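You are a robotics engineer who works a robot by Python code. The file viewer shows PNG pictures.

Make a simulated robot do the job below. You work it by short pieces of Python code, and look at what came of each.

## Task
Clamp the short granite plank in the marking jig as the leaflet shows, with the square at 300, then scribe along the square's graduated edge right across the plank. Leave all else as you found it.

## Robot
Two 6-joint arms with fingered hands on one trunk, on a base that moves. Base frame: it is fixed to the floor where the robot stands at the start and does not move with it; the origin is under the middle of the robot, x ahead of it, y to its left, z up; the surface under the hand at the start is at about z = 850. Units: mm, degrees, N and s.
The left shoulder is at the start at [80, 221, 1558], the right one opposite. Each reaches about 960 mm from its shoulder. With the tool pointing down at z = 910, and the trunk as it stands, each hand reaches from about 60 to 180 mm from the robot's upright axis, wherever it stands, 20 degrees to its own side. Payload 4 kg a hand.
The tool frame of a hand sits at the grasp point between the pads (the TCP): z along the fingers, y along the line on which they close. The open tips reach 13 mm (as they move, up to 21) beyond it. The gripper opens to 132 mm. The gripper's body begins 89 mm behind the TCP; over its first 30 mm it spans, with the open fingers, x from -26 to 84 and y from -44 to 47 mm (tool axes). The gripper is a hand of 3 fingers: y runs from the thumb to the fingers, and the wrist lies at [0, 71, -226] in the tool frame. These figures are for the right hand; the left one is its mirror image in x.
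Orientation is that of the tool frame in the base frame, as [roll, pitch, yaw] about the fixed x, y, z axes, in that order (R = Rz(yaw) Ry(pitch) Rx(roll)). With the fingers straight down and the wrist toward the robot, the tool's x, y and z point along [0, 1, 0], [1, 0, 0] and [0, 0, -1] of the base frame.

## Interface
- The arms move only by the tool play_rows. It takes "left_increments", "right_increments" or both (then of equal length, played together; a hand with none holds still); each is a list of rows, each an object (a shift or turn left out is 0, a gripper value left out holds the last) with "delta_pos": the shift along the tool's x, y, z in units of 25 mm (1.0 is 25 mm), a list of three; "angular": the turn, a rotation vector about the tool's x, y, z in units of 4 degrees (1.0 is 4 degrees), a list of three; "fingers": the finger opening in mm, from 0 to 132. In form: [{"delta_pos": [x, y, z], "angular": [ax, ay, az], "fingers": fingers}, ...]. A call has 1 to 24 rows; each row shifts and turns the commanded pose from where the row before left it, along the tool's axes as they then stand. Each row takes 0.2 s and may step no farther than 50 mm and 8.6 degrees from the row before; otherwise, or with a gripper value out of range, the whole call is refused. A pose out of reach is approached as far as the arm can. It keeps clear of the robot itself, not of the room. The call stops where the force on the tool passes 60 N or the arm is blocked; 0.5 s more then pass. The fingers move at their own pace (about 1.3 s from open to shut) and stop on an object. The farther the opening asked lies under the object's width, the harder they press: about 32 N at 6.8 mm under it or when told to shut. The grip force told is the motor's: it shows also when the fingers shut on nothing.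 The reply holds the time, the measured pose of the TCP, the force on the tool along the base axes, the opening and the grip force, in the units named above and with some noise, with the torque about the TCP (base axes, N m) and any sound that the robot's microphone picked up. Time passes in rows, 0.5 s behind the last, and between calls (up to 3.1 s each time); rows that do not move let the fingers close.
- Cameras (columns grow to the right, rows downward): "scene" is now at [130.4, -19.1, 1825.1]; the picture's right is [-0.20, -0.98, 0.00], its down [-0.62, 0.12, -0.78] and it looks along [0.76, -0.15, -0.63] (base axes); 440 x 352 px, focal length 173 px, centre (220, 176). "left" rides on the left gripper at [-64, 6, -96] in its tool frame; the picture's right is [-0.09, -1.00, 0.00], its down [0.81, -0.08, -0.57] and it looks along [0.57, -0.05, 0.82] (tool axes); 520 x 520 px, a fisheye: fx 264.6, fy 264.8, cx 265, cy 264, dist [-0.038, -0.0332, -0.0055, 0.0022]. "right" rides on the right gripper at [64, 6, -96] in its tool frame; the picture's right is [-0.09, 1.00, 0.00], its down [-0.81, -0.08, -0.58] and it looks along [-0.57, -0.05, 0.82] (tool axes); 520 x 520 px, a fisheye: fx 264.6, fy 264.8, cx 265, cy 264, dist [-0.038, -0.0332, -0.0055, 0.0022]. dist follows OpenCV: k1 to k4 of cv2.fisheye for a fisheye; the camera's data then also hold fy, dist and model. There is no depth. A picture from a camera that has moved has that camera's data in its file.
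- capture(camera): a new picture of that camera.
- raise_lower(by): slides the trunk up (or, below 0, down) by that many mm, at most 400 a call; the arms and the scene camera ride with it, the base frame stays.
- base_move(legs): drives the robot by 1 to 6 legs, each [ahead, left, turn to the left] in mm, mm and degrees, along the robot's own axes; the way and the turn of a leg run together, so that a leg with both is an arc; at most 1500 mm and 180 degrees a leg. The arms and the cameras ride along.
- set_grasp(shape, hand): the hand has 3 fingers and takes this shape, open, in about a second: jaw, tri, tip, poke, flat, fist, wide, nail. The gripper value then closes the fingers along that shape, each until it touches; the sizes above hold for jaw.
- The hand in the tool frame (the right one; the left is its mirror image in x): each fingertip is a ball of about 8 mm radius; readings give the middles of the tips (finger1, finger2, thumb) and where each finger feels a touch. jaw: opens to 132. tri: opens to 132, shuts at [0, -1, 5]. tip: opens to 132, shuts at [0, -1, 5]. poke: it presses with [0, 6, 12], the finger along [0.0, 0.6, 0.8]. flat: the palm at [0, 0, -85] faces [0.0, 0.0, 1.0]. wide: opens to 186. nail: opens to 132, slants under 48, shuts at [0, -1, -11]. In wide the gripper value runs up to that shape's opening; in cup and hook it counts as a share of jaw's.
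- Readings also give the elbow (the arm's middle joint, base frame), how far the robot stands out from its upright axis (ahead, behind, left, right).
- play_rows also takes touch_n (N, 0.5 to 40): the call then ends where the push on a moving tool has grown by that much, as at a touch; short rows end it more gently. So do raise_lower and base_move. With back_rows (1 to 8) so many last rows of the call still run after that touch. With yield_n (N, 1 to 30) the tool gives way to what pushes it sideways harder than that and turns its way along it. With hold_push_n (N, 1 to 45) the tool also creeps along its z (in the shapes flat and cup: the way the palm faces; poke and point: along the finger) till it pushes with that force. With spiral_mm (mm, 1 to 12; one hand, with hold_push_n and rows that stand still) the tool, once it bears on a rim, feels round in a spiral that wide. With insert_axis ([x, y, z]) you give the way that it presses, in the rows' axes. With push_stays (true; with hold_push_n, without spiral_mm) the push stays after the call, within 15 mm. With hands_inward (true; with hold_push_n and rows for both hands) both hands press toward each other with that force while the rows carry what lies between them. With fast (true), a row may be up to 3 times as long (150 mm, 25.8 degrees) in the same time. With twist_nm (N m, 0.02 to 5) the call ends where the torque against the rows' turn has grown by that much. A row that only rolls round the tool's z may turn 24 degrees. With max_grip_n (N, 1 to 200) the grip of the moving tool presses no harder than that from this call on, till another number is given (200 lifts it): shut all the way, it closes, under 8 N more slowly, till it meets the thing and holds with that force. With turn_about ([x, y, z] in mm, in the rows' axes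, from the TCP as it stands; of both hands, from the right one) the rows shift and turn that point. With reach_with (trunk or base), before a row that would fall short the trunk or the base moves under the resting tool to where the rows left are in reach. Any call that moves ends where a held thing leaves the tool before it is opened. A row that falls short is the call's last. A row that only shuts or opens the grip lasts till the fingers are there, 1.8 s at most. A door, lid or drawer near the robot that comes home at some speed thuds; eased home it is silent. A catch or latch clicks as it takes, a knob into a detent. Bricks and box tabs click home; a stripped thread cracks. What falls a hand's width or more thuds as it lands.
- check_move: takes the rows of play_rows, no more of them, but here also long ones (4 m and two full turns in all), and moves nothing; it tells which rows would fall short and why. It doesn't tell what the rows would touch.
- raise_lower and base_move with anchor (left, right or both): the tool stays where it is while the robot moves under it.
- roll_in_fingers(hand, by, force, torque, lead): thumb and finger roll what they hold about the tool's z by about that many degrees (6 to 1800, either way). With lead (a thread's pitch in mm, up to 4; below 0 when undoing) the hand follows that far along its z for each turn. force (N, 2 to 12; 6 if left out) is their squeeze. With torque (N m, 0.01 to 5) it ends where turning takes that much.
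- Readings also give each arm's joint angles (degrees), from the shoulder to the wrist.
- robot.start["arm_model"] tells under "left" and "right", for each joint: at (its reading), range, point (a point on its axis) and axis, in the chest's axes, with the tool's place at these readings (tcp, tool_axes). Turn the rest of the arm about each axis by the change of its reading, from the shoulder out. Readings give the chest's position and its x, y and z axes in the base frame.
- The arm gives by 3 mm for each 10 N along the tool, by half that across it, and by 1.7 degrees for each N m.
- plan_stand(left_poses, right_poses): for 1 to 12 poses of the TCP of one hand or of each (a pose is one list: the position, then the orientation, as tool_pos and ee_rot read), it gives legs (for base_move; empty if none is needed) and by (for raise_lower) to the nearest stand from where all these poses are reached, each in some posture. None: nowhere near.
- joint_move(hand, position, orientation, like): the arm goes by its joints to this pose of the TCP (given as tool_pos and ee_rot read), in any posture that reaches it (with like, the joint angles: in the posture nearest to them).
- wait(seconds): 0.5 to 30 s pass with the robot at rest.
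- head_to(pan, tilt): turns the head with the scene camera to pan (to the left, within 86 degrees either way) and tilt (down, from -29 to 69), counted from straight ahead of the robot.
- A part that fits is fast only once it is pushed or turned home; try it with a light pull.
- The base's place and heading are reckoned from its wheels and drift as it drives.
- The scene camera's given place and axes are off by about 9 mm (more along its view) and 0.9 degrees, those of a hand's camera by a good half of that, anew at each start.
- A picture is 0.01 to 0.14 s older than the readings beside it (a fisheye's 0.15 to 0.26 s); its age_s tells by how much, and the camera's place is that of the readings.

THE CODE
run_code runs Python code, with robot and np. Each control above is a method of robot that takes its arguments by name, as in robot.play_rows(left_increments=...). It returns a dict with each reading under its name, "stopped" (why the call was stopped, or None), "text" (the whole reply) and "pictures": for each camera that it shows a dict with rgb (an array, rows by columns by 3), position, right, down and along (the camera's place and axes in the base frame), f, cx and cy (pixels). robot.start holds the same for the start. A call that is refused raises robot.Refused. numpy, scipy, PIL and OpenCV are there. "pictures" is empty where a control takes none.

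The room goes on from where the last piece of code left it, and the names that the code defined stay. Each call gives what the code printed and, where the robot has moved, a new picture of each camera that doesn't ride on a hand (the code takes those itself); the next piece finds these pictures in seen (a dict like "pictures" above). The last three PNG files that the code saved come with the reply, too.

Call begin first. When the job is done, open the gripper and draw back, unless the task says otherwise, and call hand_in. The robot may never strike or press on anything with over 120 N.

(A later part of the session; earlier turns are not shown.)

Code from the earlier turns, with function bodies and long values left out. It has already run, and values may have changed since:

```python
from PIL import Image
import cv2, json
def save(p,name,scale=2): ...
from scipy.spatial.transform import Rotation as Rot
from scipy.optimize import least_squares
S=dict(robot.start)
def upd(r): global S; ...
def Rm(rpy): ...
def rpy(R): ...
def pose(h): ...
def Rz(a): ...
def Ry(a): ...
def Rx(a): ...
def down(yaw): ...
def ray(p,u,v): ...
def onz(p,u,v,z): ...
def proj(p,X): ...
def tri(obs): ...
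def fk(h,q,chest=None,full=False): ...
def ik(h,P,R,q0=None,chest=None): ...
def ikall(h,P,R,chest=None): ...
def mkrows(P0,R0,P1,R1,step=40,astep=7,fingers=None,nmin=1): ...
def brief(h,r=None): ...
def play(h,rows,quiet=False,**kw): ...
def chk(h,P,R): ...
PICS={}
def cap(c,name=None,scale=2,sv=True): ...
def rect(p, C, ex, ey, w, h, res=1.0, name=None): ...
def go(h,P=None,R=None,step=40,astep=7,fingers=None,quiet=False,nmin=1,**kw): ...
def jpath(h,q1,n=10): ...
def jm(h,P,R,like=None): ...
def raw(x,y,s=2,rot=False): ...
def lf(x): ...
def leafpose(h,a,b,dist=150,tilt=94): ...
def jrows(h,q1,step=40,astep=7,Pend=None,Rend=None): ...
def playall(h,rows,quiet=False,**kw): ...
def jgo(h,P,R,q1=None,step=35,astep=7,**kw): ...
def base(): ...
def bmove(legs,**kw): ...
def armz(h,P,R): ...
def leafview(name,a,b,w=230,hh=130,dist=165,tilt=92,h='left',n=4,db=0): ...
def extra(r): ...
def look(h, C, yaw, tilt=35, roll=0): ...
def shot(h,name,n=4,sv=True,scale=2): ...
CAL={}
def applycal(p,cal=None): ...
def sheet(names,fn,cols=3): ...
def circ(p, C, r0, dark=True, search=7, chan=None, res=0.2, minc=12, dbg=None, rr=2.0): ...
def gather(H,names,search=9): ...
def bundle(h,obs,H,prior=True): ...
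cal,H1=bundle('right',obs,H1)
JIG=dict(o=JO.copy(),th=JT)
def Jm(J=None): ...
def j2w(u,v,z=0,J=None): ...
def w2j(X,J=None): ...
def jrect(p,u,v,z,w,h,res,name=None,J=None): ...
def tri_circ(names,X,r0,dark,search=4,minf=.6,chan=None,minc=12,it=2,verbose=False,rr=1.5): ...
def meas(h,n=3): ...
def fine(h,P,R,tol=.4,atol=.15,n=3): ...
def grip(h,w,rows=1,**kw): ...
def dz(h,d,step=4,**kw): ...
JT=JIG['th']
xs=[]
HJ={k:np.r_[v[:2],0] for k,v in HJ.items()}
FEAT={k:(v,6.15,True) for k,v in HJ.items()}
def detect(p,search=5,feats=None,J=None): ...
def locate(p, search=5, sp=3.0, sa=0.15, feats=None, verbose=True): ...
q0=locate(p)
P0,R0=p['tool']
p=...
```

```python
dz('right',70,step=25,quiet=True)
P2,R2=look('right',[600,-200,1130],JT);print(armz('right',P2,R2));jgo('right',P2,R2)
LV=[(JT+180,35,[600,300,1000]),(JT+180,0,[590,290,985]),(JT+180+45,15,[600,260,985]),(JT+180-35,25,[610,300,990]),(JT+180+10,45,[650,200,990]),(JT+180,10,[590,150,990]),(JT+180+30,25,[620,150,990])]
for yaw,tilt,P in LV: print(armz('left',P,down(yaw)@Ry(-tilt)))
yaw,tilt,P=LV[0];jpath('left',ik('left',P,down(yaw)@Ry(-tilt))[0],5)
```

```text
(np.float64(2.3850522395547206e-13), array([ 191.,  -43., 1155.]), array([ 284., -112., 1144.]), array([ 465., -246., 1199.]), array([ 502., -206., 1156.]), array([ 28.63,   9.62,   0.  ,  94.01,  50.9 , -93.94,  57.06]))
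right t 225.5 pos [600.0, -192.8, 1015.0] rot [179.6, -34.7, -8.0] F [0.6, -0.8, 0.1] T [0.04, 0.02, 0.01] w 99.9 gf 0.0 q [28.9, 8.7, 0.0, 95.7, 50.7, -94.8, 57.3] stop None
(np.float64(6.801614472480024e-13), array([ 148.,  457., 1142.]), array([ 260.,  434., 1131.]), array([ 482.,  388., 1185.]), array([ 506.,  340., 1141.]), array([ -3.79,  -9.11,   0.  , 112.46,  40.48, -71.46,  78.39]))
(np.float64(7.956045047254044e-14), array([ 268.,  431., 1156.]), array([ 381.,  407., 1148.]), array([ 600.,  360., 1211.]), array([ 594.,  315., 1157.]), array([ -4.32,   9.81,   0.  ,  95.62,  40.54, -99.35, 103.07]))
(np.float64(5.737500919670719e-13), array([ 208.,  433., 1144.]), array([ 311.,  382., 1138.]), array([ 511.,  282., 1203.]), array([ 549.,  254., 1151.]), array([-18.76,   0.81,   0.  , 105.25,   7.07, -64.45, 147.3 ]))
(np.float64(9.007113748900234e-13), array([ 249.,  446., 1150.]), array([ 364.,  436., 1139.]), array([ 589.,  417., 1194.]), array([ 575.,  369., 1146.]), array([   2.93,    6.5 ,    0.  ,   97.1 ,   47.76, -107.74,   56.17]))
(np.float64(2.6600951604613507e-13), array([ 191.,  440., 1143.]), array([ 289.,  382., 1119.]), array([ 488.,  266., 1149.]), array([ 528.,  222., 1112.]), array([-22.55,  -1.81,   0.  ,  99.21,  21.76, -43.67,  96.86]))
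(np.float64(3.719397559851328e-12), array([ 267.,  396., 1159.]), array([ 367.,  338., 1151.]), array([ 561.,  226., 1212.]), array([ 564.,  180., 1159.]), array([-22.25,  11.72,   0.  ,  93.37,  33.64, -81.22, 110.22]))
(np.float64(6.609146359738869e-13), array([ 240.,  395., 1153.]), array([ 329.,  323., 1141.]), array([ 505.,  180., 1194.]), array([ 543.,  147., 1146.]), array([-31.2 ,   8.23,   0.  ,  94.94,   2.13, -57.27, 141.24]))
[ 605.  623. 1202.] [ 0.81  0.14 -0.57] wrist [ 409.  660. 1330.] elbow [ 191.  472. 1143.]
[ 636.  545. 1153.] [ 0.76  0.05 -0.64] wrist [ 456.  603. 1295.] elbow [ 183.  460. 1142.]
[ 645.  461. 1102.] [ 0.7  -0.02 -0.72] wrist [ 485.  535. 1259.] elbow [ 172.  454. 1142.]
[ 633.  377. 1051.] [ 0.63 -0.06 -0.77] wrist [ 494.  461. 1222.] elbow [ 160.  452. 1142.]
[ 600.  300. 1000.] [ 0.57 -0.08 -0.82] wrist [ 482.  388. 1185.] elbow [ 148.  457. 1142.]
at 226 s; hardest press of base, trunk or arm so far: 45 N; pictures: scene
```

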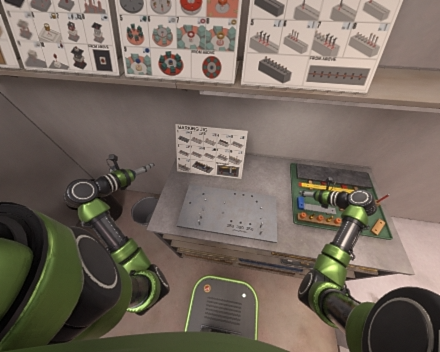

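```python
ln=[]
for i,(yaw,tilt,P) in enumerate(LV):
    jgo('left',P,down(yaw)@Ry(-tilt),quiet=True);shot('left','d%d'%i,n=3,sv=False);ln.append('d%d'%i)
H0l={k:v-[0,0,6] for k,v in H1.items()}
obs=gather(H0l,ln,10);print(len(obs))
if len(obs)>20:
    cal,H2=bundle('left',obs,H1);CAL['left']=cal
    for n in ln: applycal(PICS[n])
    obs=gather(H2,ln,4);print(len(obs));cal,H2=bundle('left',obs,H2);CAL['left']=cal
    for n in ln: applycal(PICS[n])
    for k in H2: print(k,H2[k]-H1[k])
```

```text
26
cal [ 10.36  -5.44   8.88  -0.63  -0.35  -0.02 873.36] sd [0.71 0.84 0.79 0.19 0.15 0.14 0.84] px rms 0.07163293299103314
[[ 0.14  0.03 -0.06  0.01 -0.03  0.02]
 [ 0.19  0.12 -0.09  0.05 -0.04  0.03]
 [ 0.08 -0.34 -0.26 -0.01 -0.02  0.04]
 [ 0.02 -0.08 -0.05 -0.02 -0.   -0.  ]
 [-0.1   0.82  0.    0.11  0.02 -0.08]
 [-0.65 -0.47  0.07 -0.04  0.09  0.08]
 [ 0.12  0.11  0.46  0.01  0.   -0.05]]
41
cal [ 10.43  -5.36   8.84  -0.73  -0.36  -0.06 873.92] sd [0.47 0.52 0.64 0.1  0.1  0.13 0.78] px rms 0.08332681445583578
[[ 0.28 -0.02  0.35 -0.01 -0.06  0.02]
 [ 0.28  0.04  0.08  0.04 -0.02  0.05]
 [-0.06 -0.39 -0.52 -0.01 -0.01  0.04]
 [-0.05  0.07 -0.53  0.01  0.    0.  ]
 [-0.16  0.84 -0.04  0.07  0.01 -0.06]
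 [-0.62 -0.69  0.06 -0.04  0.1   0.03]
 [ 0.2   0.23  0.52  0.03 -0.   -0.06]]
B250 [ 0.35 -0.35  0.96]
B300 [ 0.49 -0.34  0.96]
B350 [ 0.6  -0.19  0.96]
SR [ 0.7  -0.19  0.96]
F250 [ 0.28 -0.72  0.96]
F300 [ 0.44 -0.66  0.96]
F350 [ 0.63 -0.62  0.96]
SL [ 0.03 -0.37  0.96]
SE [-0.11 -0.34  0.96]
at 254 s; hardest press of base, trunk or arm so far: 45 N; pictures: scene
```

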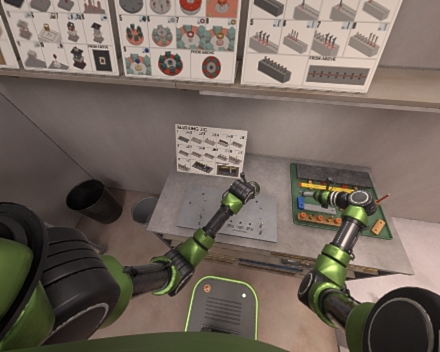

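```python
def rel(x,y,z):
    b=base();return np.r_[b[:2],0]+Rz(b[2])@np.array([x,y,z],float)
def parkL():
    b=base();R=Rz(b[2]+10)@Ry(-50)@down(180);return jgo('left',rel(520,330,1130),R)
dz('left',50,step=25,quiet=True);parkL()
p=PICS['sc0']
for uv in [(860,690),(860,745),(890,700),(890,745),(1000,485)]:
    print([np.round(onz(p,uv[0]/3,uv[1]/3,z)) for z in (0,100,150)])
print([np.round(onz(p,u/3,730/3,250)) for u in (580,750)])
upd(robot.head_to(pan=-35,tilt=65));p=cap('scene','sc2',3)
```

```text
left t 258.2 pos [620.0, 499.0, 1132.1] rot [-179.9, 49.9, -177.8] F [-0.1, 0.3, -0.2] T [0.04, 0.01, -0.02] w 132.0 gf 0.0 q [30.2, -9.4, 0.0, 128.9, 53.9, -87.5, 64.5] stop None
[array([ 213., -656.,    0.]), array([ 207., -620.,  100.]), array([ 203., -601.,  150.])]
[array([  47., -633.,    0.]), array([  49., -598.,  100.]), array([  51., -580.,  150.])]
[array([ 182., -750.,    0.]), array([ 177., -708.,  100.]), array([ 175., -687.,  150.])]
[array([  46., -728.,    0.]), array([  49., -687.,  100.]), array([  51., -667.,  150.])]
[array([  957., -1292.,     0.]), array([  908., -1220.,   100.]), array([  884., -1184.,   150.])]
[array([ 93., 220., 250.]), array([  92., -247.,  250.])]
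at 260 s; hardest press of base, trunk or arm so far: 45 N; pictures: scene, sc2.png
```

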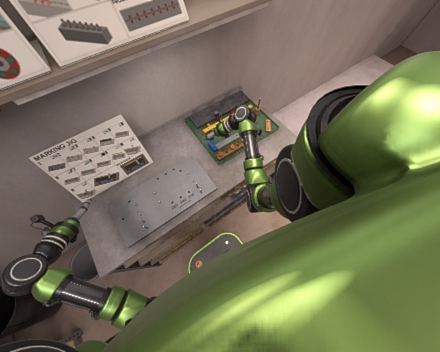

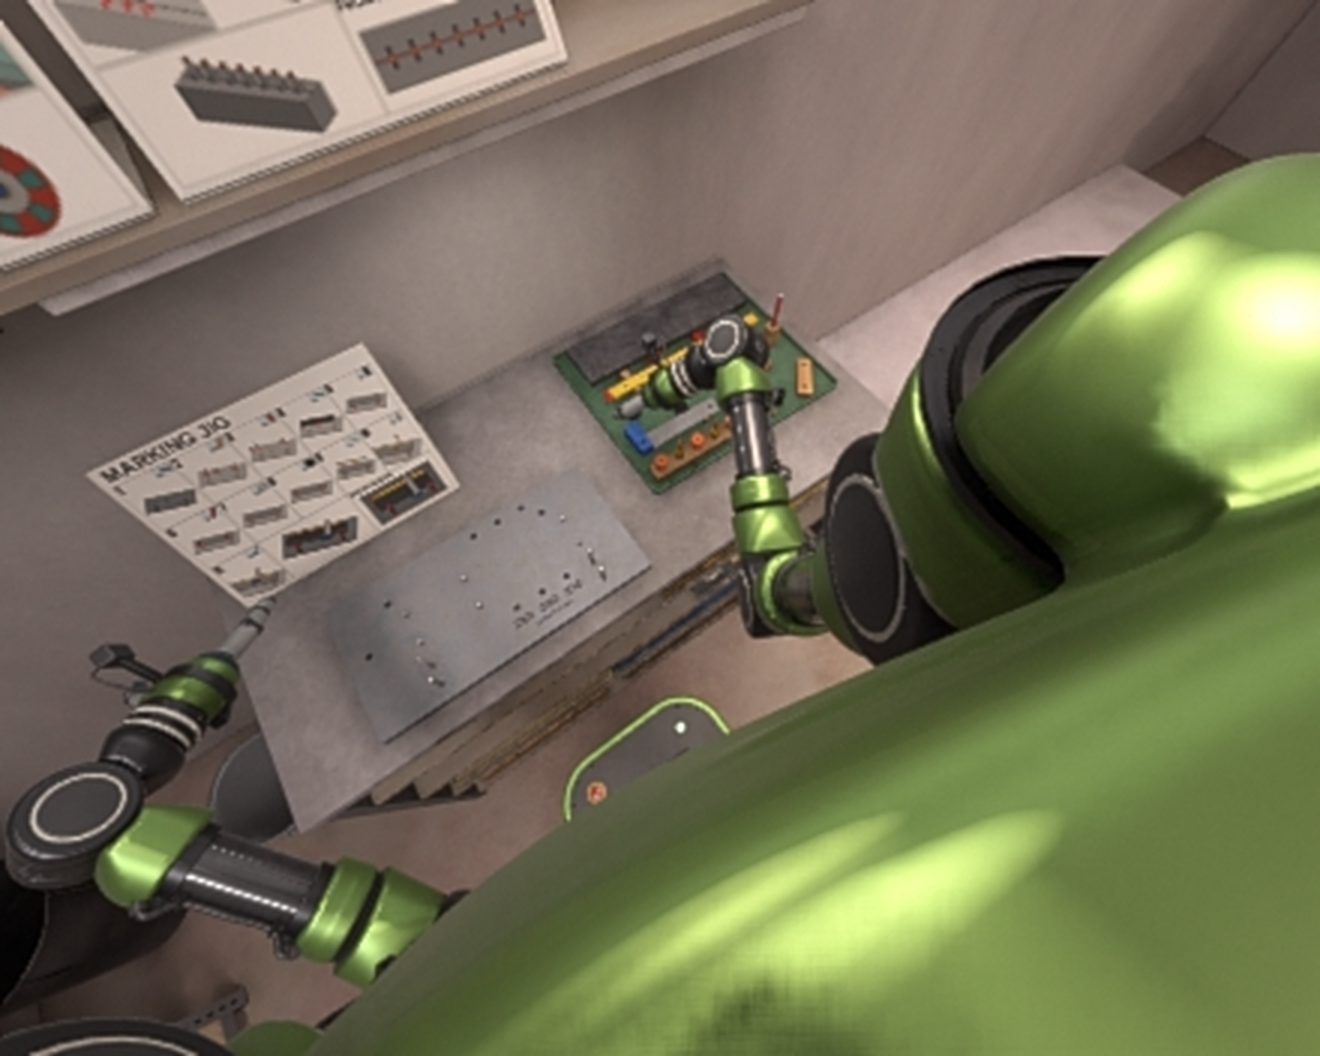

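```python
def bj(): 
    b=base();return w2j(np.r_[b[:2],JIG['o'][2]])[:2],b[2]-JIG['th']
print(bj())
def drive_to(u,v=-450,th=0,**kw):
    b=base();T=j2w(u,v,0);d=Rz(-b[2])@np.r_[T[:2]-b[:2],0];dt=JIG['th']+th-b[2]
    if abs(dt)<1.0: dt=0
    return bmove([[d[0],d[1],dt]],**kw)
P2,R2=look('right',rel(530,-200,1180),JT);jgo('right',P2,R2)
drive_to(340);print(bj());brief('right')
p=shot('right','tr1',n=2)
upd(robot.head_to(pan=-15,tilt=55))
```

```text
(array([ -24.79, -450.05]), np.float64(0.3882933041997605))
right t 261.5 pos [564.6, -24.8, 1065.2] rot [179.8, -35.1, -8.2] F [0.2, -0.8, 0.3] T [0.0, -0.01, 0.02] w 99.9 gf 0.1 q [8.3, -5.9, 0.0, 120.8, 44.0, -87.0, 77.9] stop None
base [  13.3 -111.4   -7.7] stop None
(array([ 332.77, -448.01]), np.float64(0.48829330419976014))
right t 264.1 pos [518.4, -373.2, 1065.1] rot [179.9, -35.0, -7.9] F [0.8, -0.6, 0.2] T [0.0, -0.01, 0.0] w 99.9 gf 0.1 q [8.6, -5.8, 0.0, 120.7, 44.5, -87.2, 78.0] stop None
at 266 s; hardest press of base, trunk or arm so far: 45 N; pictures: scene, tr1.png
```

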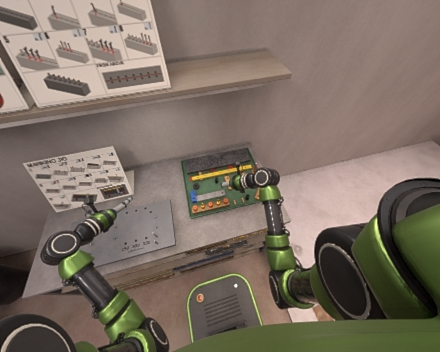

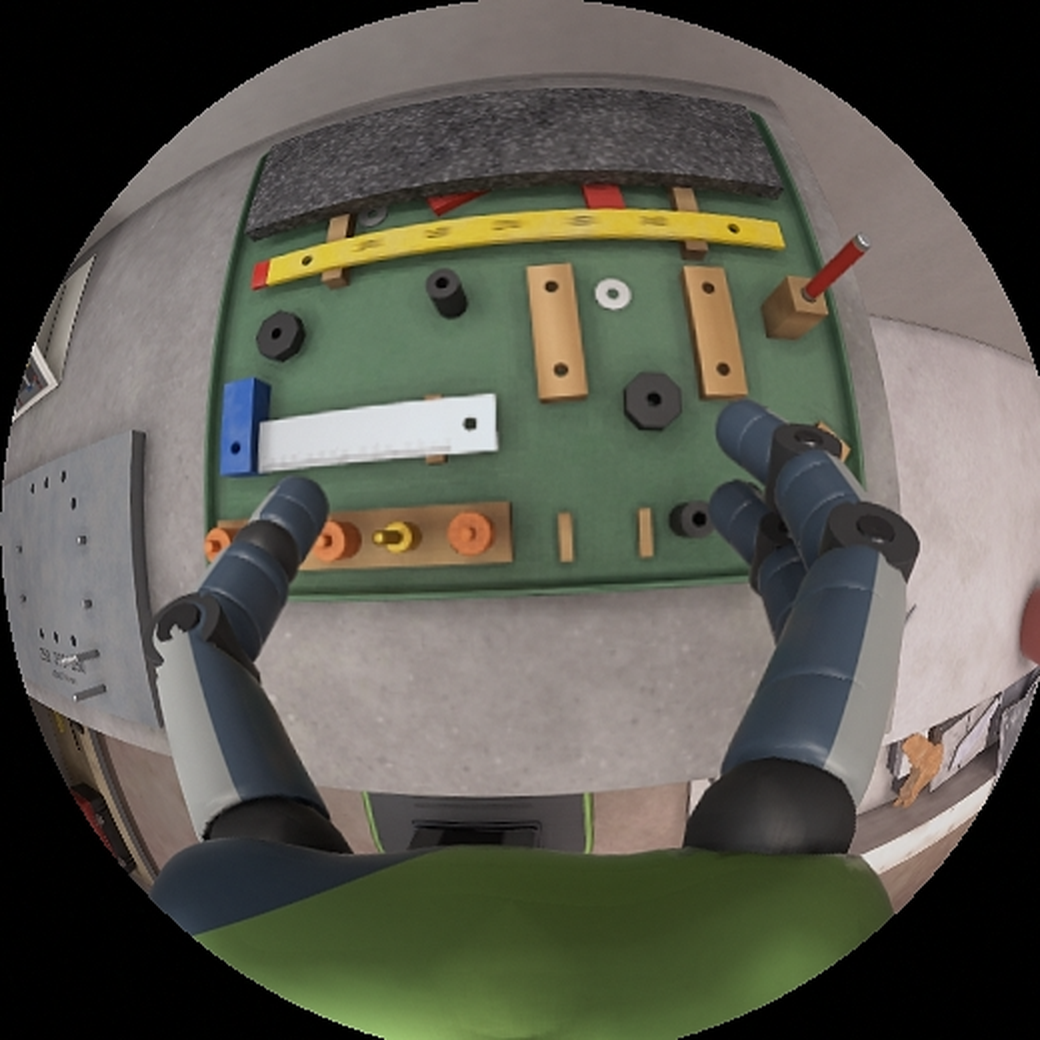

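```python
TV=[([500,-500,1150],35),([660,-500,1160],35),([680,-300,1130],35),([560,-260,1120],25),([640,-420,1130],5)]
tn=['tr1']
for i,(C,tilt) in enumerate(TV):
    P,R=look('right',C,JT,tilt);print(P,armz('right',P,R))
    jgo('right',P,R,quiet=True);shot('right','tr%d'%(i+2),n=3,sv=False);tn.append('tr%d'%(i+2))
sheet(tn,'sh.png')
```

```text
[ 503.47 -494.44 1034.65] (np.float64(3.081486425878292e-13), array([  90., -355., 1142.]), array([ 185., -421., 1142.]), array([ 365., -546., 1219.]), array([ 402., -506., 1176.]), array([ 27.06,  -0.81,   0.  , 110.03,  50.83, -96.19,  62.46]))
[ 663.47 -494.44 1044.65] (np.float64(5.834903569403379e-13), array([ 215., -406., 1180.]), array([ 320., -453., 1171.]), array([ 525., -546., 1229.]), array([ 562., -506., 1186.]), array([ 16.71,  20.54,   0.  ,  83.96,  47.86, -85.6 ,  65.34]))
[ 683.47 -294.44 1014.65] (np.float64(2.658856741037941e-13), array([ 203., -340., 1168.]), array([ 318., -342., 1153.]), array([ 545., -346., 1199.]), array([ 582., -306., 1156.]), array([ -6.65,  16.01,   0.  ,  85.54,  39.03, -67.72,  80.18]))
[ 543.6  -251.58 1005.95] (np.float64(3.7041811278108583e-13), array([ 103., -334., 1143.]), array([ 218., -325., 1140.]), array([ 439., -308., 1210.]), array([ 468., -267., 1162.]), array([-12.02,   0.43,   0.  , 107.16,  34.88, -77.08,  94.91]))
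[ 586.03 -406.17 1028.79] (np.float64(3.136936193818854e-13), array([ 231., -384., 1186.]), array([ 343., -415., 1183.]), array([ 556., -473., 1253.]), array([ 568., -430., 1200.]), array([   7.73,   22.08,    0.  ,   85.53,   41.81, -104.23,   93.02]))
at 282 s; hardest press of base, trunk or arm so far: 45 N; pictures: scene, sh.png
```

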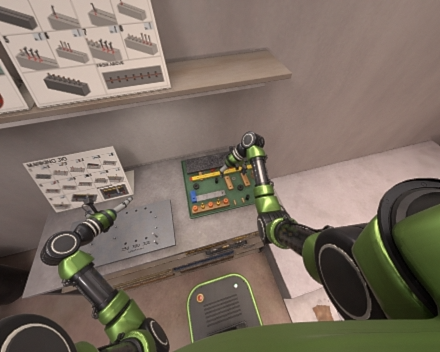

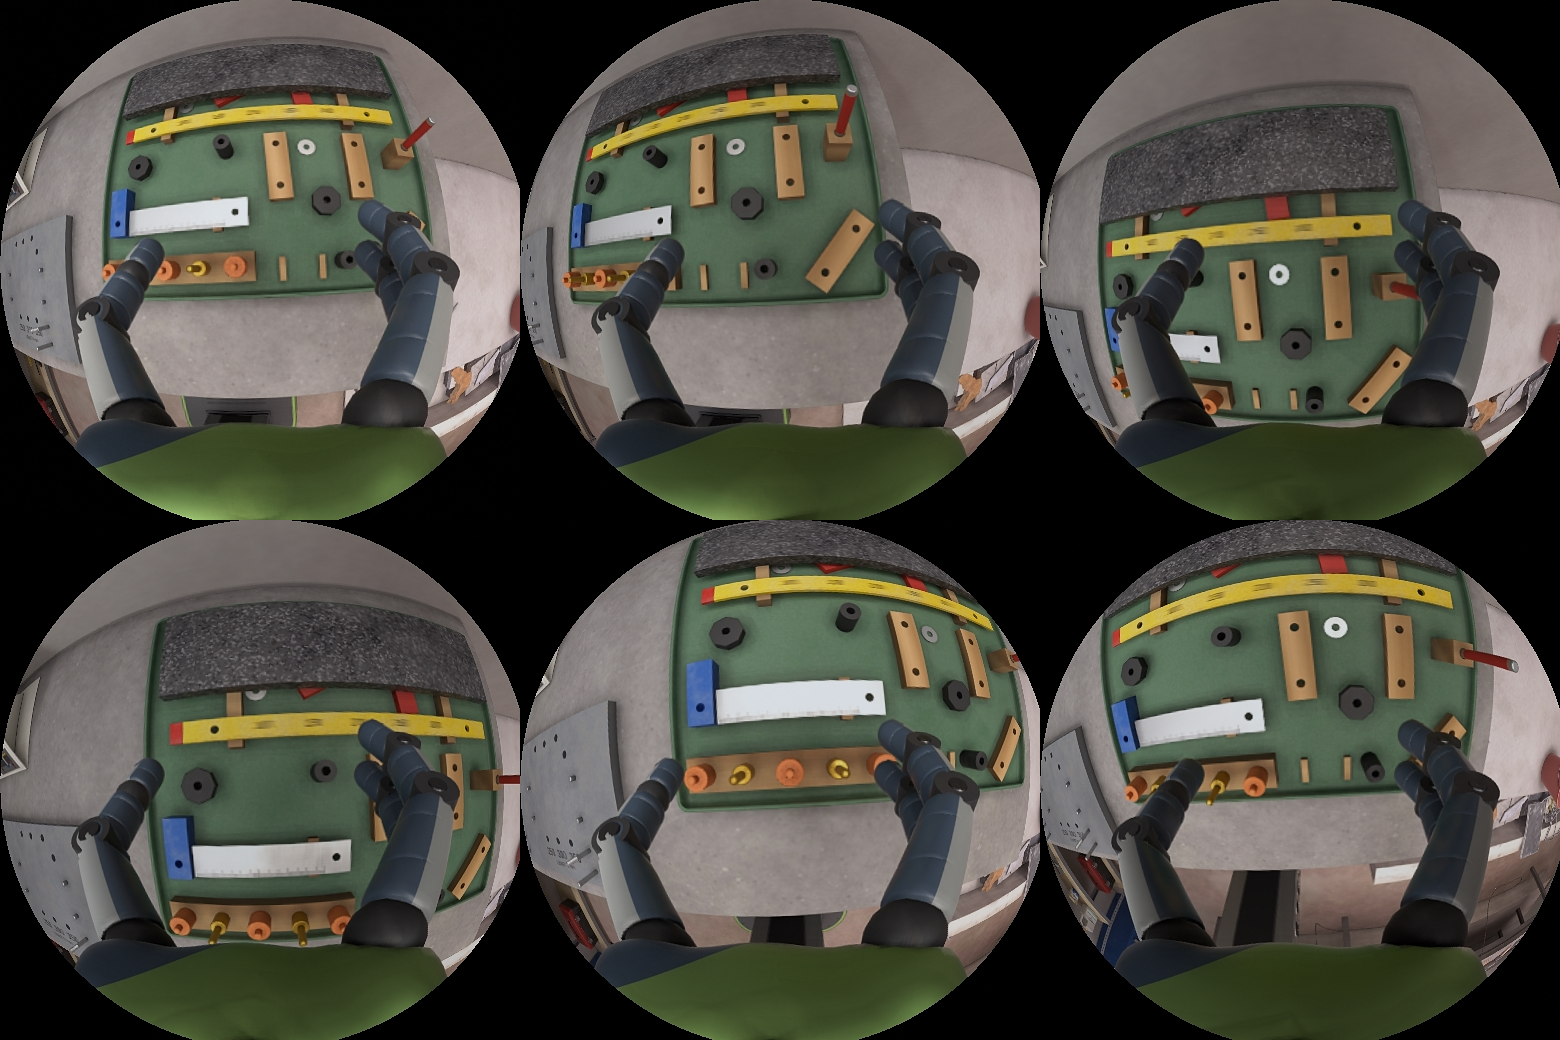

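```python
def sp(i,x,y): return (PICS[tn[i]],x-520*(i%3),y-520*(i//3))
G={
'bA_far':([sp(0,275,143),sp(2,1241,273),sp(5,1294,627)],4.3,True),
'bA_near':([sp(0,280,185),sp(2,1246,325),sp(5,1299,683)],4.3,True),
'bB_far':([sp(0,353,144),sp(2,1335,269),sp(5,1398,629)],4.3,True),
'bB_near':([sp(0,361,184),sp(2,1337,324),sp(5,1400,683)],4.3,True),
'bC_far':([sp(1,857,225),sp(2,1395,363)],4.3,True),
'bC_near':([sp(1,824,272),sp(2,1366,399)],4.3,True),
'washer':([sp(0,306,147),sp(2,1278,274),sp(5,1335,627)],4.3,True),
'knob1':([sp(0,139,166),sp(3,197,786),sp(4,724,633)],4,True),
'knob2':([sp(0,326,199),sp(2,1295,345),sp(5,1357,702)],4,True),
'slv1':([sp(0,221,142),sp(3,326,770),sp(4,850,611)],4.3,True),
'slv2':([sp(1,764,268),sp(2,1315,406),sp(5,1376,773)],4.3,True),
'ruleL':([sp(0,153,130),sp(3,214,729),sp(4,746,587)],4,True),
'ruleR':([sp(0,366,114),sp(2,1357,225),sp(5,1421,592)],4,True),
'sqS':([sp(0,117,223),sp(3,178,864),sp(4,698,707)],4,True),
'sqB':([sp(0,235,211),sp(3,336,856),sp(4,869,697)],4,True),
'scrtop':([sp(0,431,120),sp(1,851,89),sp(5,1514,666)],4,False),
}
T={}
for k,(o,r,dark) in G.items():
    X,e=tri(o);f=tri_circ(tn,X,r,dark,search=3,minc=10)
    T[k]=f[0] if f else X
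    print(k,X,np.abs(e).max(),'|',f,'J',w2j(T[k]))
for a,b in [('bA_far','bA_near'),('bB_far','bB_near'),('bC_far','bC_near'),('ruleL','ruleR'),('sqS','sqB')]:
    d=T[a]-T[b];print(a,np.linalg.norm(d),np.degrees(np.arctan2(d[1],d[0])))
q=locate(PICS['tr5'],search=10,sp=10)
p=PICS['tr2']
a=rect(p,[510,-540,868],Rz(JT)@[0,-1,0],Rz(JT)@[1,0,0],260,150,0.25)
p=PICS['tr5']
b=rect(PICS['tr4'],j2w(400,67,20),Jm()[:,0],[0,0,1],260,100,0.25)
Image.fromarray(np.vstack([a,b])).save('a.png')
```

```text
bA_far [ 665.62 -416.12  870.47] 1.9 | (array([ 664.66, -415.3 ,  872.45]), 3, np.float64(4.431533327633178), np.float64(0.5)) J [540.8  239.99  -0.51]
bA_near [ 605.18 -407.83  871.59] 1.8 | (array([ 604.96, -407.43,  872.64]), 3, np.float64(4.390041510953798), np.float64(0.5)) J [541.5  179.78  -0.33]
bB_far [ 647.21 -522.76  867.23] 1.4 | (array([ 645.61, -521.26,  872.71]), 6, np.float64(4.445992237434328), np.float64(0.9)) J [648.39 236.23  -0.25]
bB_near [ 586.46 -511.85  873.48] 1.2 | (array([ 586.37, -512.04,  872.96]), 5, np.float64(4.4802680667947445), np.float64(0.6)) J [647.7  176.28  -0.  ]
bC_far [ 520.74 -572.18  873.84] 1.3 | (array([ 518.3 , -572.33,  872.75]), 5, np.float64(4.411666491531816), np.float64(0.7)) J [717.07 117.5   -0.22]
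bC_near [ 477.96 -527.06  869.4 ] 1.0 | (array([ 478.61, -527.06,  872.87]), 4, np.float64(4.399298786109275), np.float64(0.7)) J [677.92  71.76  -0.09]
washer [ 656.43 -457.1   859.34] 1.5 | (array([ 656.85, -456.41,  859.31]), 3, np.float64(4.177922353507092), np.float64(0.5)) J [582.6  238.12 -13.66]
knob1 [ 688.73 -218.63  871.36] 1.4 | (array([ 687.89, -220.5 ,  877.72]), 6, np.float64(4.283430339703997), np.float64(0.8)) J [344.68 235.25   4.75]
knob2 [ 573.8  -460.16  877.75] 1.1 | (array([ 573.39, -459.03,  877.77]), 3, np.float64(4.370809412854531), np.float64(0.4)) J [597.08 155.89   4.81]
slv1 [ 675.46 -349.16  888.54] 0.7 | (array([ 674.9 , -348.39,  892.73]), 5, np.float64(4.244807181047236), np.float64(0.9)) J [473.11 240.6   19.76]
slv2 [ 497.14 -466.26  893.39] 1.0 | (array([ 496.46, -465.1 ,  892.82]), 3, np.float64(4.188189474572194), np.float64(0.5)) J [614.04  80.6   19.86]
ruleL [ 739.91 -250.98  879.93] 1.1 | (array([ 740.31, -250.17,  880.44]), 6, np.float64(4.261042994089444), np.float64(0.8)) J [366.57 291.36   7.48]
ruleR [ 690.43 -557.17  879.09] 1.0 | (array([ 689.77, -556.17,  880.99]), 5, np.float64(4.301001569851711), np.float64(0.9)) J [676.65 284.92   8.03]
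sqS [ 611.01 -179.43  882.09] 1.6 | (array([ 610.98, -180.29,  882.64]), 6, np.float64(4.28575089211568), np.float64(0.8)) J [315.82 153.39   9.67]
sqB [ 583.76 -346.92  868.32] 0.6 | (array([ 584.02, -345.44,  872.23]), 4, np.float64(4.208296899998143), np.float64(0.5)) J [483.14 150.23  -0.74]
scrtop [ 618.37 -574.67  993.1 ] 1.1 | (array([ 616.37, -572.98,  996.79]), 2, np.float64(3.943791949014294), np.float64(0.2)) J [703.75 214.65 123.82]
bA_far 60.22115444152627 -7.515295038403739
bB_far 59.94990569618837 -8.849117270901342
bC_far 60.20824315861616 -48.75137516177805
ruleL 310.1467861301146 80.62205278299011
sqS 167.6671704481048 80.7288885326876
few 1
loc ['SR'] corr [-2.43 -5.86 -0.08 -0.01  0.    0.13] rms 0.00
at 282 s; hardest press of base, trunk or arm so far: 45 N; pictures: a.png
```

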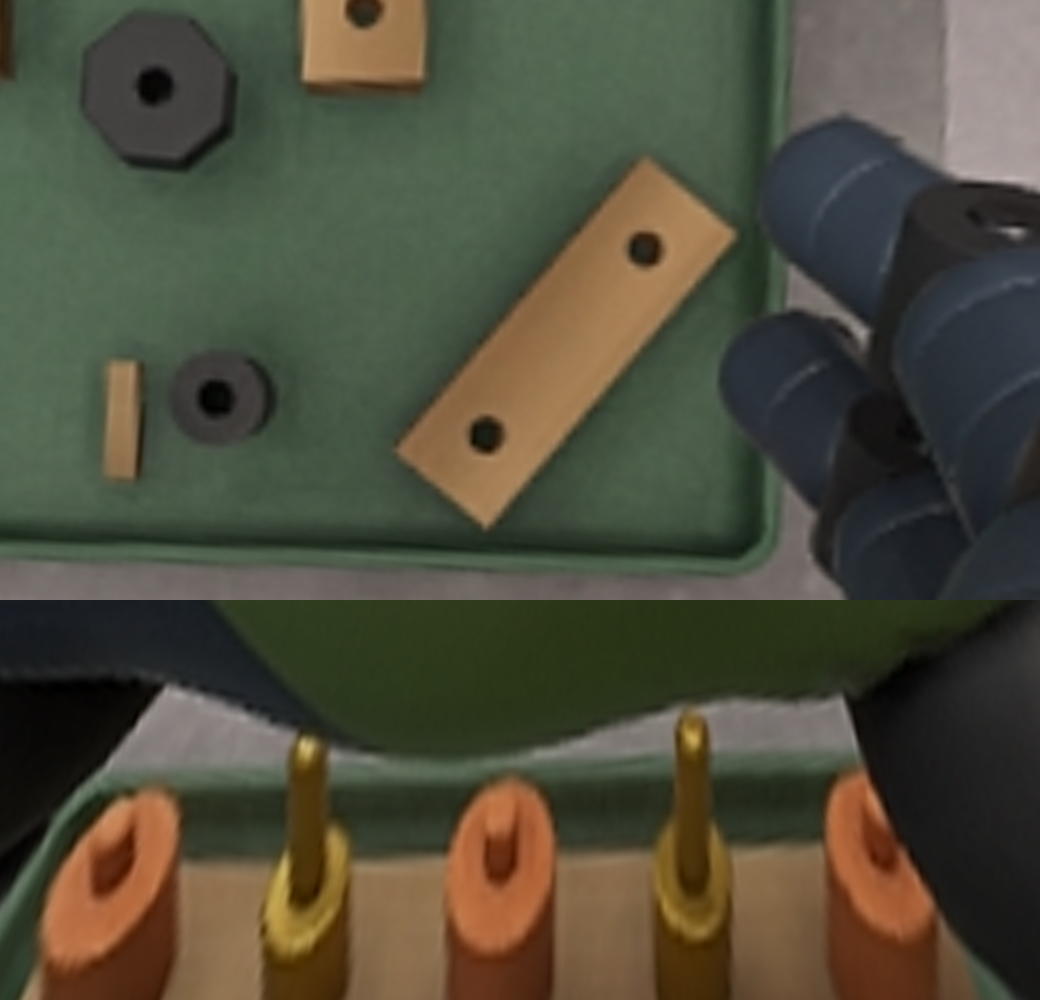

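```python
P,R=look('right',[580,-380,1140],JT,5);jgo('right',P,R,quiet=True)
def shape(h,s):
    r=upd(robot.set_grasp(shape=s,hand=h));extra(r);return r
def extra(r):
    known=set(robot.start.keys())|{'stops so far','hardest press of base, trunk or arm so far'}
    for l in r['text'].split('\n'):
        if l.split(':')[0] not in known and 'joints allow' not in l and 'mean force' not in l: print('   >',l)
        if l.startswith('hardest') and '45 N' not in l: print('   >>>',l)
TIPS={}
nm=[]
for s in ('jaw','tri','tip','nail'):
    shape('right',s)
    for w in (120,105,60,45,36,28,20,10):
        grip('right',w,quiet=True);upd(robot.wait(seconds=.5));TIPS[s,w]=np.array(S['right_fingertips']);print(s,w,S['right_grip_width'],S['right_fingertips'])
        if w==28: shot('right','g'+s,n=1,sv=False);nm.append('g'+s)
sheet(nm,'sh.png',2)
shape('right','jaw')
```

```text
jaw 120 119.7 [[12.4, 68.1, 5.3], [-11.9, 67.7, 4.8], [0.4, -68.6, 3.7]]
jaw 105 106.1 [[12.2, 60.5, 5.1], [-11.4, 60.2, 5.3], [0.2, -61.3, 4.8]]
jaw 60 59.6 [[11.4, 37.0, 5.0], [-12.0, 37.0, 4.6], [-0.2, -39.1, 3.6]]
jaw 45 43.9 [[11.9, 30.3, 4.7], [-12.9, 30.1, 4.8], [0.3, -31.2, 3.9]]
jaw 36 35.8 [[12.1, 25.7, 3.6], [-12.5, 26.0, 4.7], [-0.3, -27.2, 4.1]]
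jaw 28 27.0 [[12.1, 21.9, 4.8], [-12.2, 21.4, 4.5], [-0.1, -23.0, 4.5]]
jaw 20 21.0 [[11.7, 18.5, 4.7], [-12.1, 18.0, 5.2], [-0.7, -18.9, 3.7]]
jaw 10 9.4 [[12.0, 13.4, 4.7], [-12.2, 12.7, 5.9], [-0.3, -13.1, 4.0]]
tri 120 120.0 [[12.1, 67.9, 5.2], [-11.7, 68.1, 4.9], [0.0, -69.2, 4.2]]
tri 105 104.6 [[12.0, 60.1, 4.6], [-11.4, 60.2, 5.0], [-0.8, -60.8, 4.2]]
tri 60 60.0 [[12.3, 38.1, 5.2], [-12.4, 38.1, 5.2], [0.0, -39.1, 4.2]]
tri 45 44.5 [[11.6, 30.1, 4.9], [-12.5, 30.1, 5.1], [-0.2, -32.8, 3.7]]
tri 36 36.2 [[12.1, 26.1, 5.3], [-11.2, 25.6, 5.6], [0.4, -27.1, 3.8]]
tri 28 28.1 [[11.7, 21.5, 5.5], [-11.4, 20.1, 5.2], [0.3, -23.4, 3.2]]
tri 20 18.8 [[11.9, 18.4, 5.1], [-12.4, 18.2, 5.2], [-0.1, -18.8, 4.0]]
tri 10 10.0 [[12.1, 13.4, 4.6], [-12.4, 13.4, 5.7], [0.0, -13.7, 4.7]]
tip 120 119.1 [[12.1, 67.7, 4.7], [-12.4, 68.4, 4.8], [0.4, -68.4, 4.7]]
tip 105 103.7 [[11.1, 58.8, 5.7], [-12.3, 59.6, 4.9], [-0.3, -61.4, 3.9]]
tip 60 59.2 [[12.0, 37.0, 4.0], [-12.4, 38.4, 4.6], [-0.3, -38.1, 4.0]]
tip 45 44.8 [[12.9, 31.3, 5.2], [-11.8, 31.9, 5.1], [0.5, -32.1, 3.6]]
tip 36 36.2 [[11.6, 25.5, 5.2], [-12.0, 25.0, 4.1], [-0.3, -27.3, 3.7]]
tip 28 27.7 [[12.1, 22.7, 4.5], [-11.7, 22.3, 4.8], [0.1, -23.2, 3.7]]
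tip 20 20.2 [[12.4, 18.2, 5.2], [-12.1, 18.9, 4.9], [0.0, -18.9, 3.7]]
tip 10 9.6 [[12.3, 13.3, 5.3], [-11.5, 13.1, 5.4], [0.2, -13.2, 3.9]]
nail 120 119.2 [[11.8, 67.3, 4.8], [-12.0, 68.4, 4.7], [-0.1, -69.5, 4.3]]
nail 105 106.7 [[12.0, 59.7, 6.5], [-12.1, 60.2, 5.4], [-0.4, -61.0, 3.1]]
nail 60 60.1 [[11.9, 37.9, -2.8], [-11.8, 38.2, -3.2], [0.2, -39.1, -3.8]]
nail 45 45.5 [[11.9, 30.9, -11.1], [-12.5, 30.5, -11.1], [0.7, -30.7, -11.9]]
nail 36 35.6 [[12.2, 25.4, -11.3], [-11.8, 25.9, -10.7], [0.7, -27.4, -11.2]]
nail 28 27.6 [[12.2, 22.5, -11.2], [-11.5, 22.5, -10.8], [-0.1, -23.4, -11.7]]
nail 20 19.7 [[12.1, 18.2, -11.4], [-11.8, 17.7, -11.5], [0.3, -19.7, -11.5]]
nail 10 9.5 [[12.1, 12.6, -11.0], [-12.0, 12.5, -11.3], [0.4, -13.6, -11.9]]
at 344 s; hardest press of base, trunk or arm so far: 45 N; pictures: scene, sh.png
```

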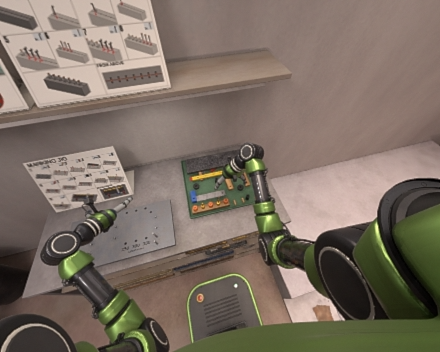

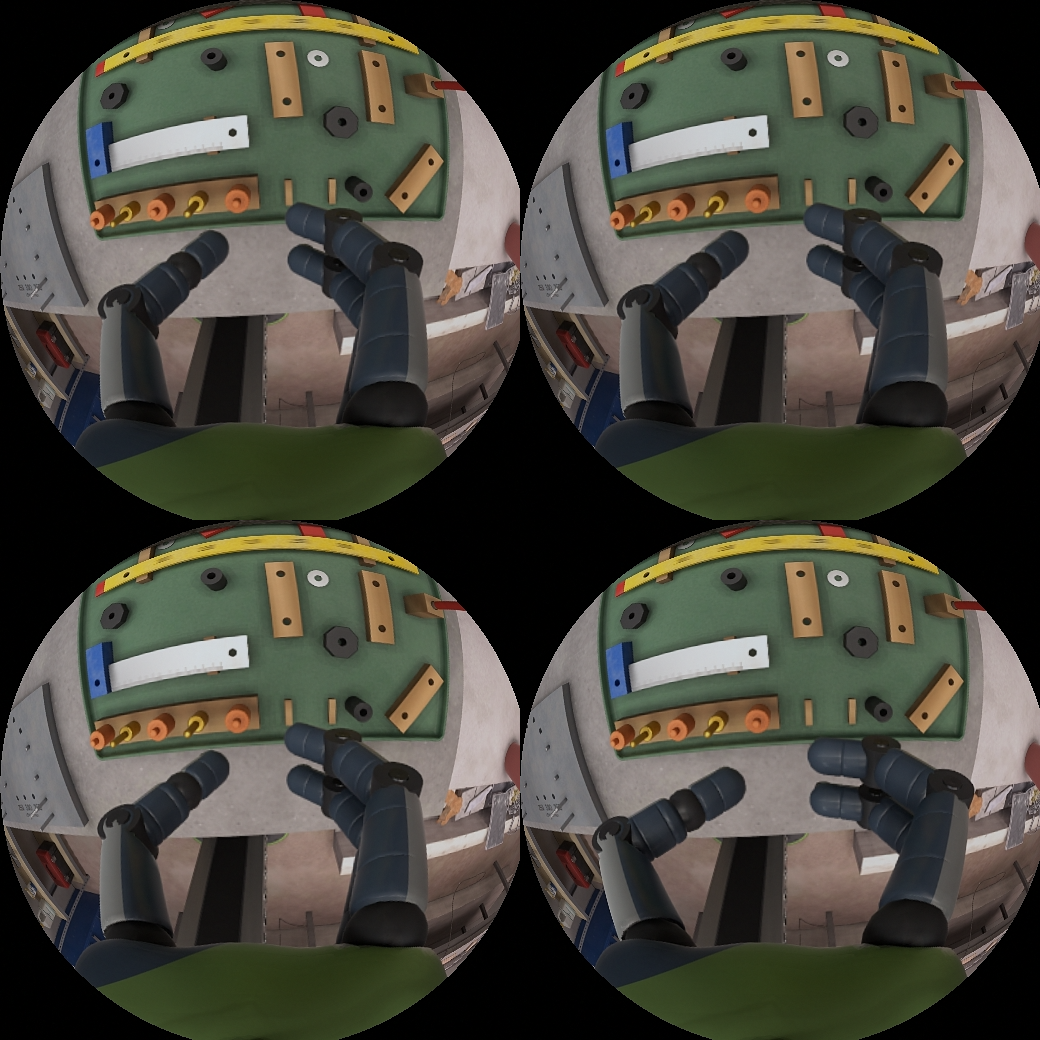

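```python
def toolplane(p,x,w=200,h=130,res=.3,zc=-35):
    P,R=p['tool'];im=rect(p,P+R@np.array([x,0,zc]),R[:,1],-R[:,2],w,h,res);im=np.ascontiguousarray(np.clip(im*1.6,0,255).astype(np.uint8))
    for y in range(-100,101,20):
        c=int((y+w/2)/res);cv2.line(im,(c,0),(c,im.shape[0]),(255,255,0),1);cv2.putText(im,str(y),(c+2,12),0,.4,(255,255,255))
    for z in range(-80,30,20):
        c=int((z-zc+h/2)/res);cv2.line(im,(0,c),(im.shape[1],c),(255,255,0),1);cv2.putText(im,str(z),(2,c-2),0,.4,(255,255,255))
    return im
Image.fromarray(np.vstack([np.hstack([toolplane(PICS[n],0)[:,:333],toolplane(PICS[n],12)[:,333:]]) for n in ('gjaw','gnail')])).save('a.png')
```

```text
at 344 s; hardest press of base, trunk or arm so far: 45 N; pictures: a.png
```

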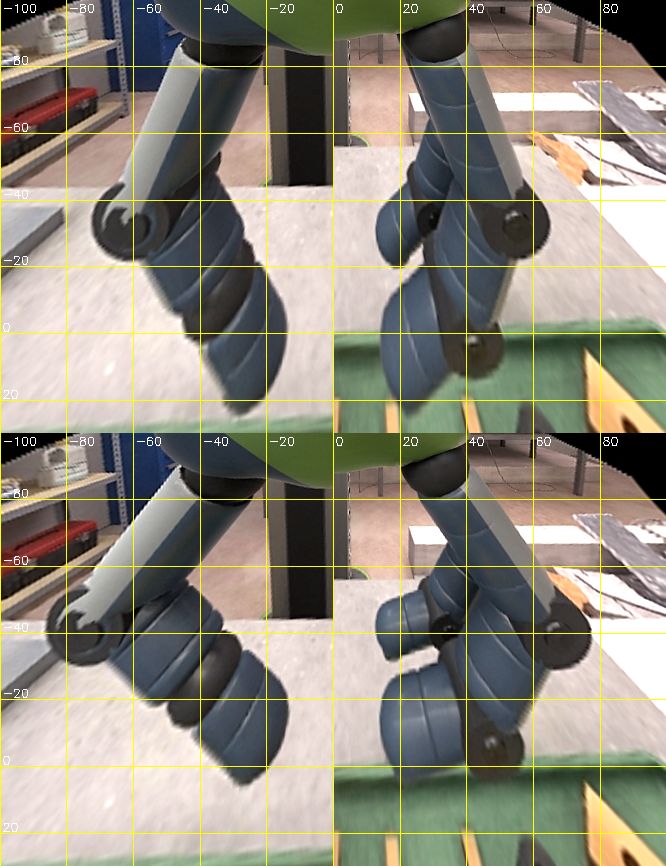

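```python
def grid(p,u,v,z,w,h,res,stepg=20,J=None,gain=1.3,name=None):
    im=jrect(p,u,v,z,w,h,res,J=J);im=np.ascontiguousarray(np.clip(im*gain,0,255).astype(np.uint8));o=im.copy()
    for a in np.arange(np.ceil((u-w/2)/stepg)*stepg,u+w/2,stepg):
        c=int(round((a-u+w/2)/res-.5));cv2.line(o,(c,0),(c,o.shape[0]),(0,255,255),1);cv2.putText(im,'%d'%a,(c+2,12),0,.4,(255,255,255));cv2.putText(o,'%d'%a,(c+2,12),0,.4,(255,255,255))
    for a in np.arange(np.ceil((v-h/2)/stepg)*stepg,v+h/2,stepg):
        c=int(round((v+h/2-a)/res-.5));cv2.line(o,(0,c),(o.shape[1],c),(0,255,255),1);cv2.putText(im,'%d'%a,(2,c-2),0,.4,(255,255,255));cv2.putText(o,'%d'%a,(2,c-2),0,.4,(255,255,255))
    im=cv2.addWeighted(im,.65,o,.35,0)
    if name: Image.fromarray(im).save(name)
    return im
_=grid(PICS['tr3'],630,200,0,280,340,0.3,name='a.png')
a=grid(PICS['tr3'],700,215,35,100,100,0.3);b=grid(PICS['tr2'],700,215,35,100,100,0.3);c=grid(PICS['tr6'],700,215,35,100,100,0.3)
Image.fromarray(np.hstack([a,b,c])).save('b.png')
```

```text
at 344 s; hardest press of base, trunk or arm so far: 45 N; pictures: a.png, b.png
```

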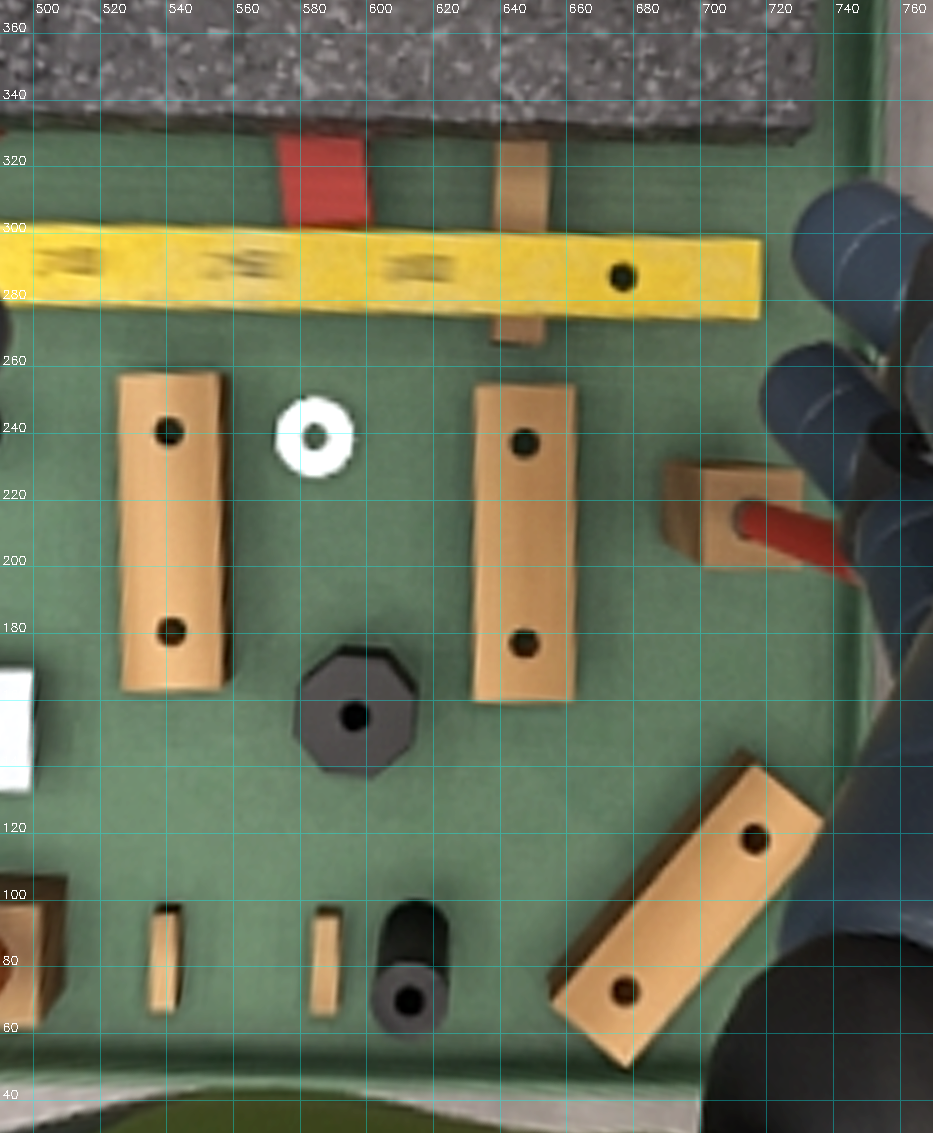

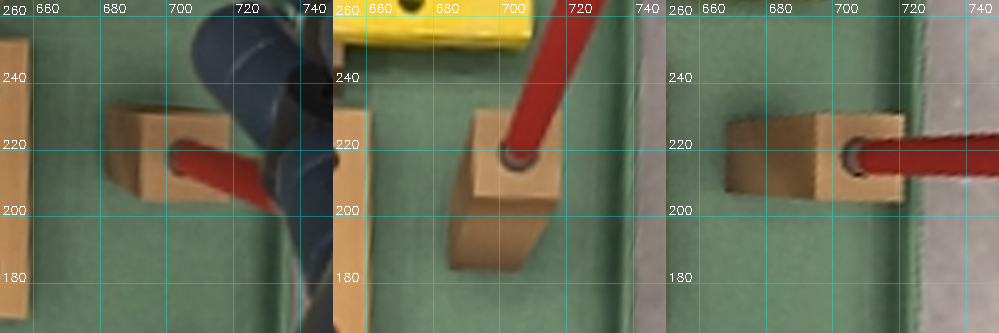

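```python
ZB=-1.3  # camera heights read about this much above the arm's
def holes2(p,A,B,r,search=4,dark=True,**kw):
    fa=circ(p,A,r,dark,search=search,**kw);fb=circ(p,B,r,dark,search=search,**kw)
    print('holes',fa,fb)
    a,b=fa[0],fb[0];d=a-b
    return (a+b)/2,np.degrees(np.arctan2(d[1],d[0])),np.linalg.norm(d)
grip('right',46,quiet=True)
C=(T['bA_far']+T['bA_near'])/2
jgo('right',C+[0,0,100],down(-7.5),quiet=True);go('right',C+[0,0,40],down(-7.5),step=15)
p=shot('right','t',n=2)
C,yaw,L=holes2(p,T['bA_far'],T['bA_near'],4.4);print(C,yaw,L,p['tool'][0])
```

```text
right t 348.8 pos [636.2, -410.8, 912.7] rot [-179.8, -0.1, -7.6] F [-0.3, 0.0, 1.1] T [0.03, 0.0, 0.01] w 45.5 gf 0.1 q [6.7, 35.1, 0.0, 45.6, 39.8, -87.1, 78.6] stop None
holes (array([ 664.37, -415.25,  872.45]), np.float64(4.5322291170436975), np.float64(0.07770850025303301), np.float64(1.0)) (array([ 605.04, -407.41,  872.64]), np.float64(4.506849195416436), np.float64(0.15202654900513787), np.float64(1.0))
[ 634.7  -411.33  872.55] -7.530828609661701 59.84346391090974 [ 636.5  -410.55  912.55]
at 350 s; hardest press of base, trunk or arm so far: 45 N; pictures: scene, t.png
```

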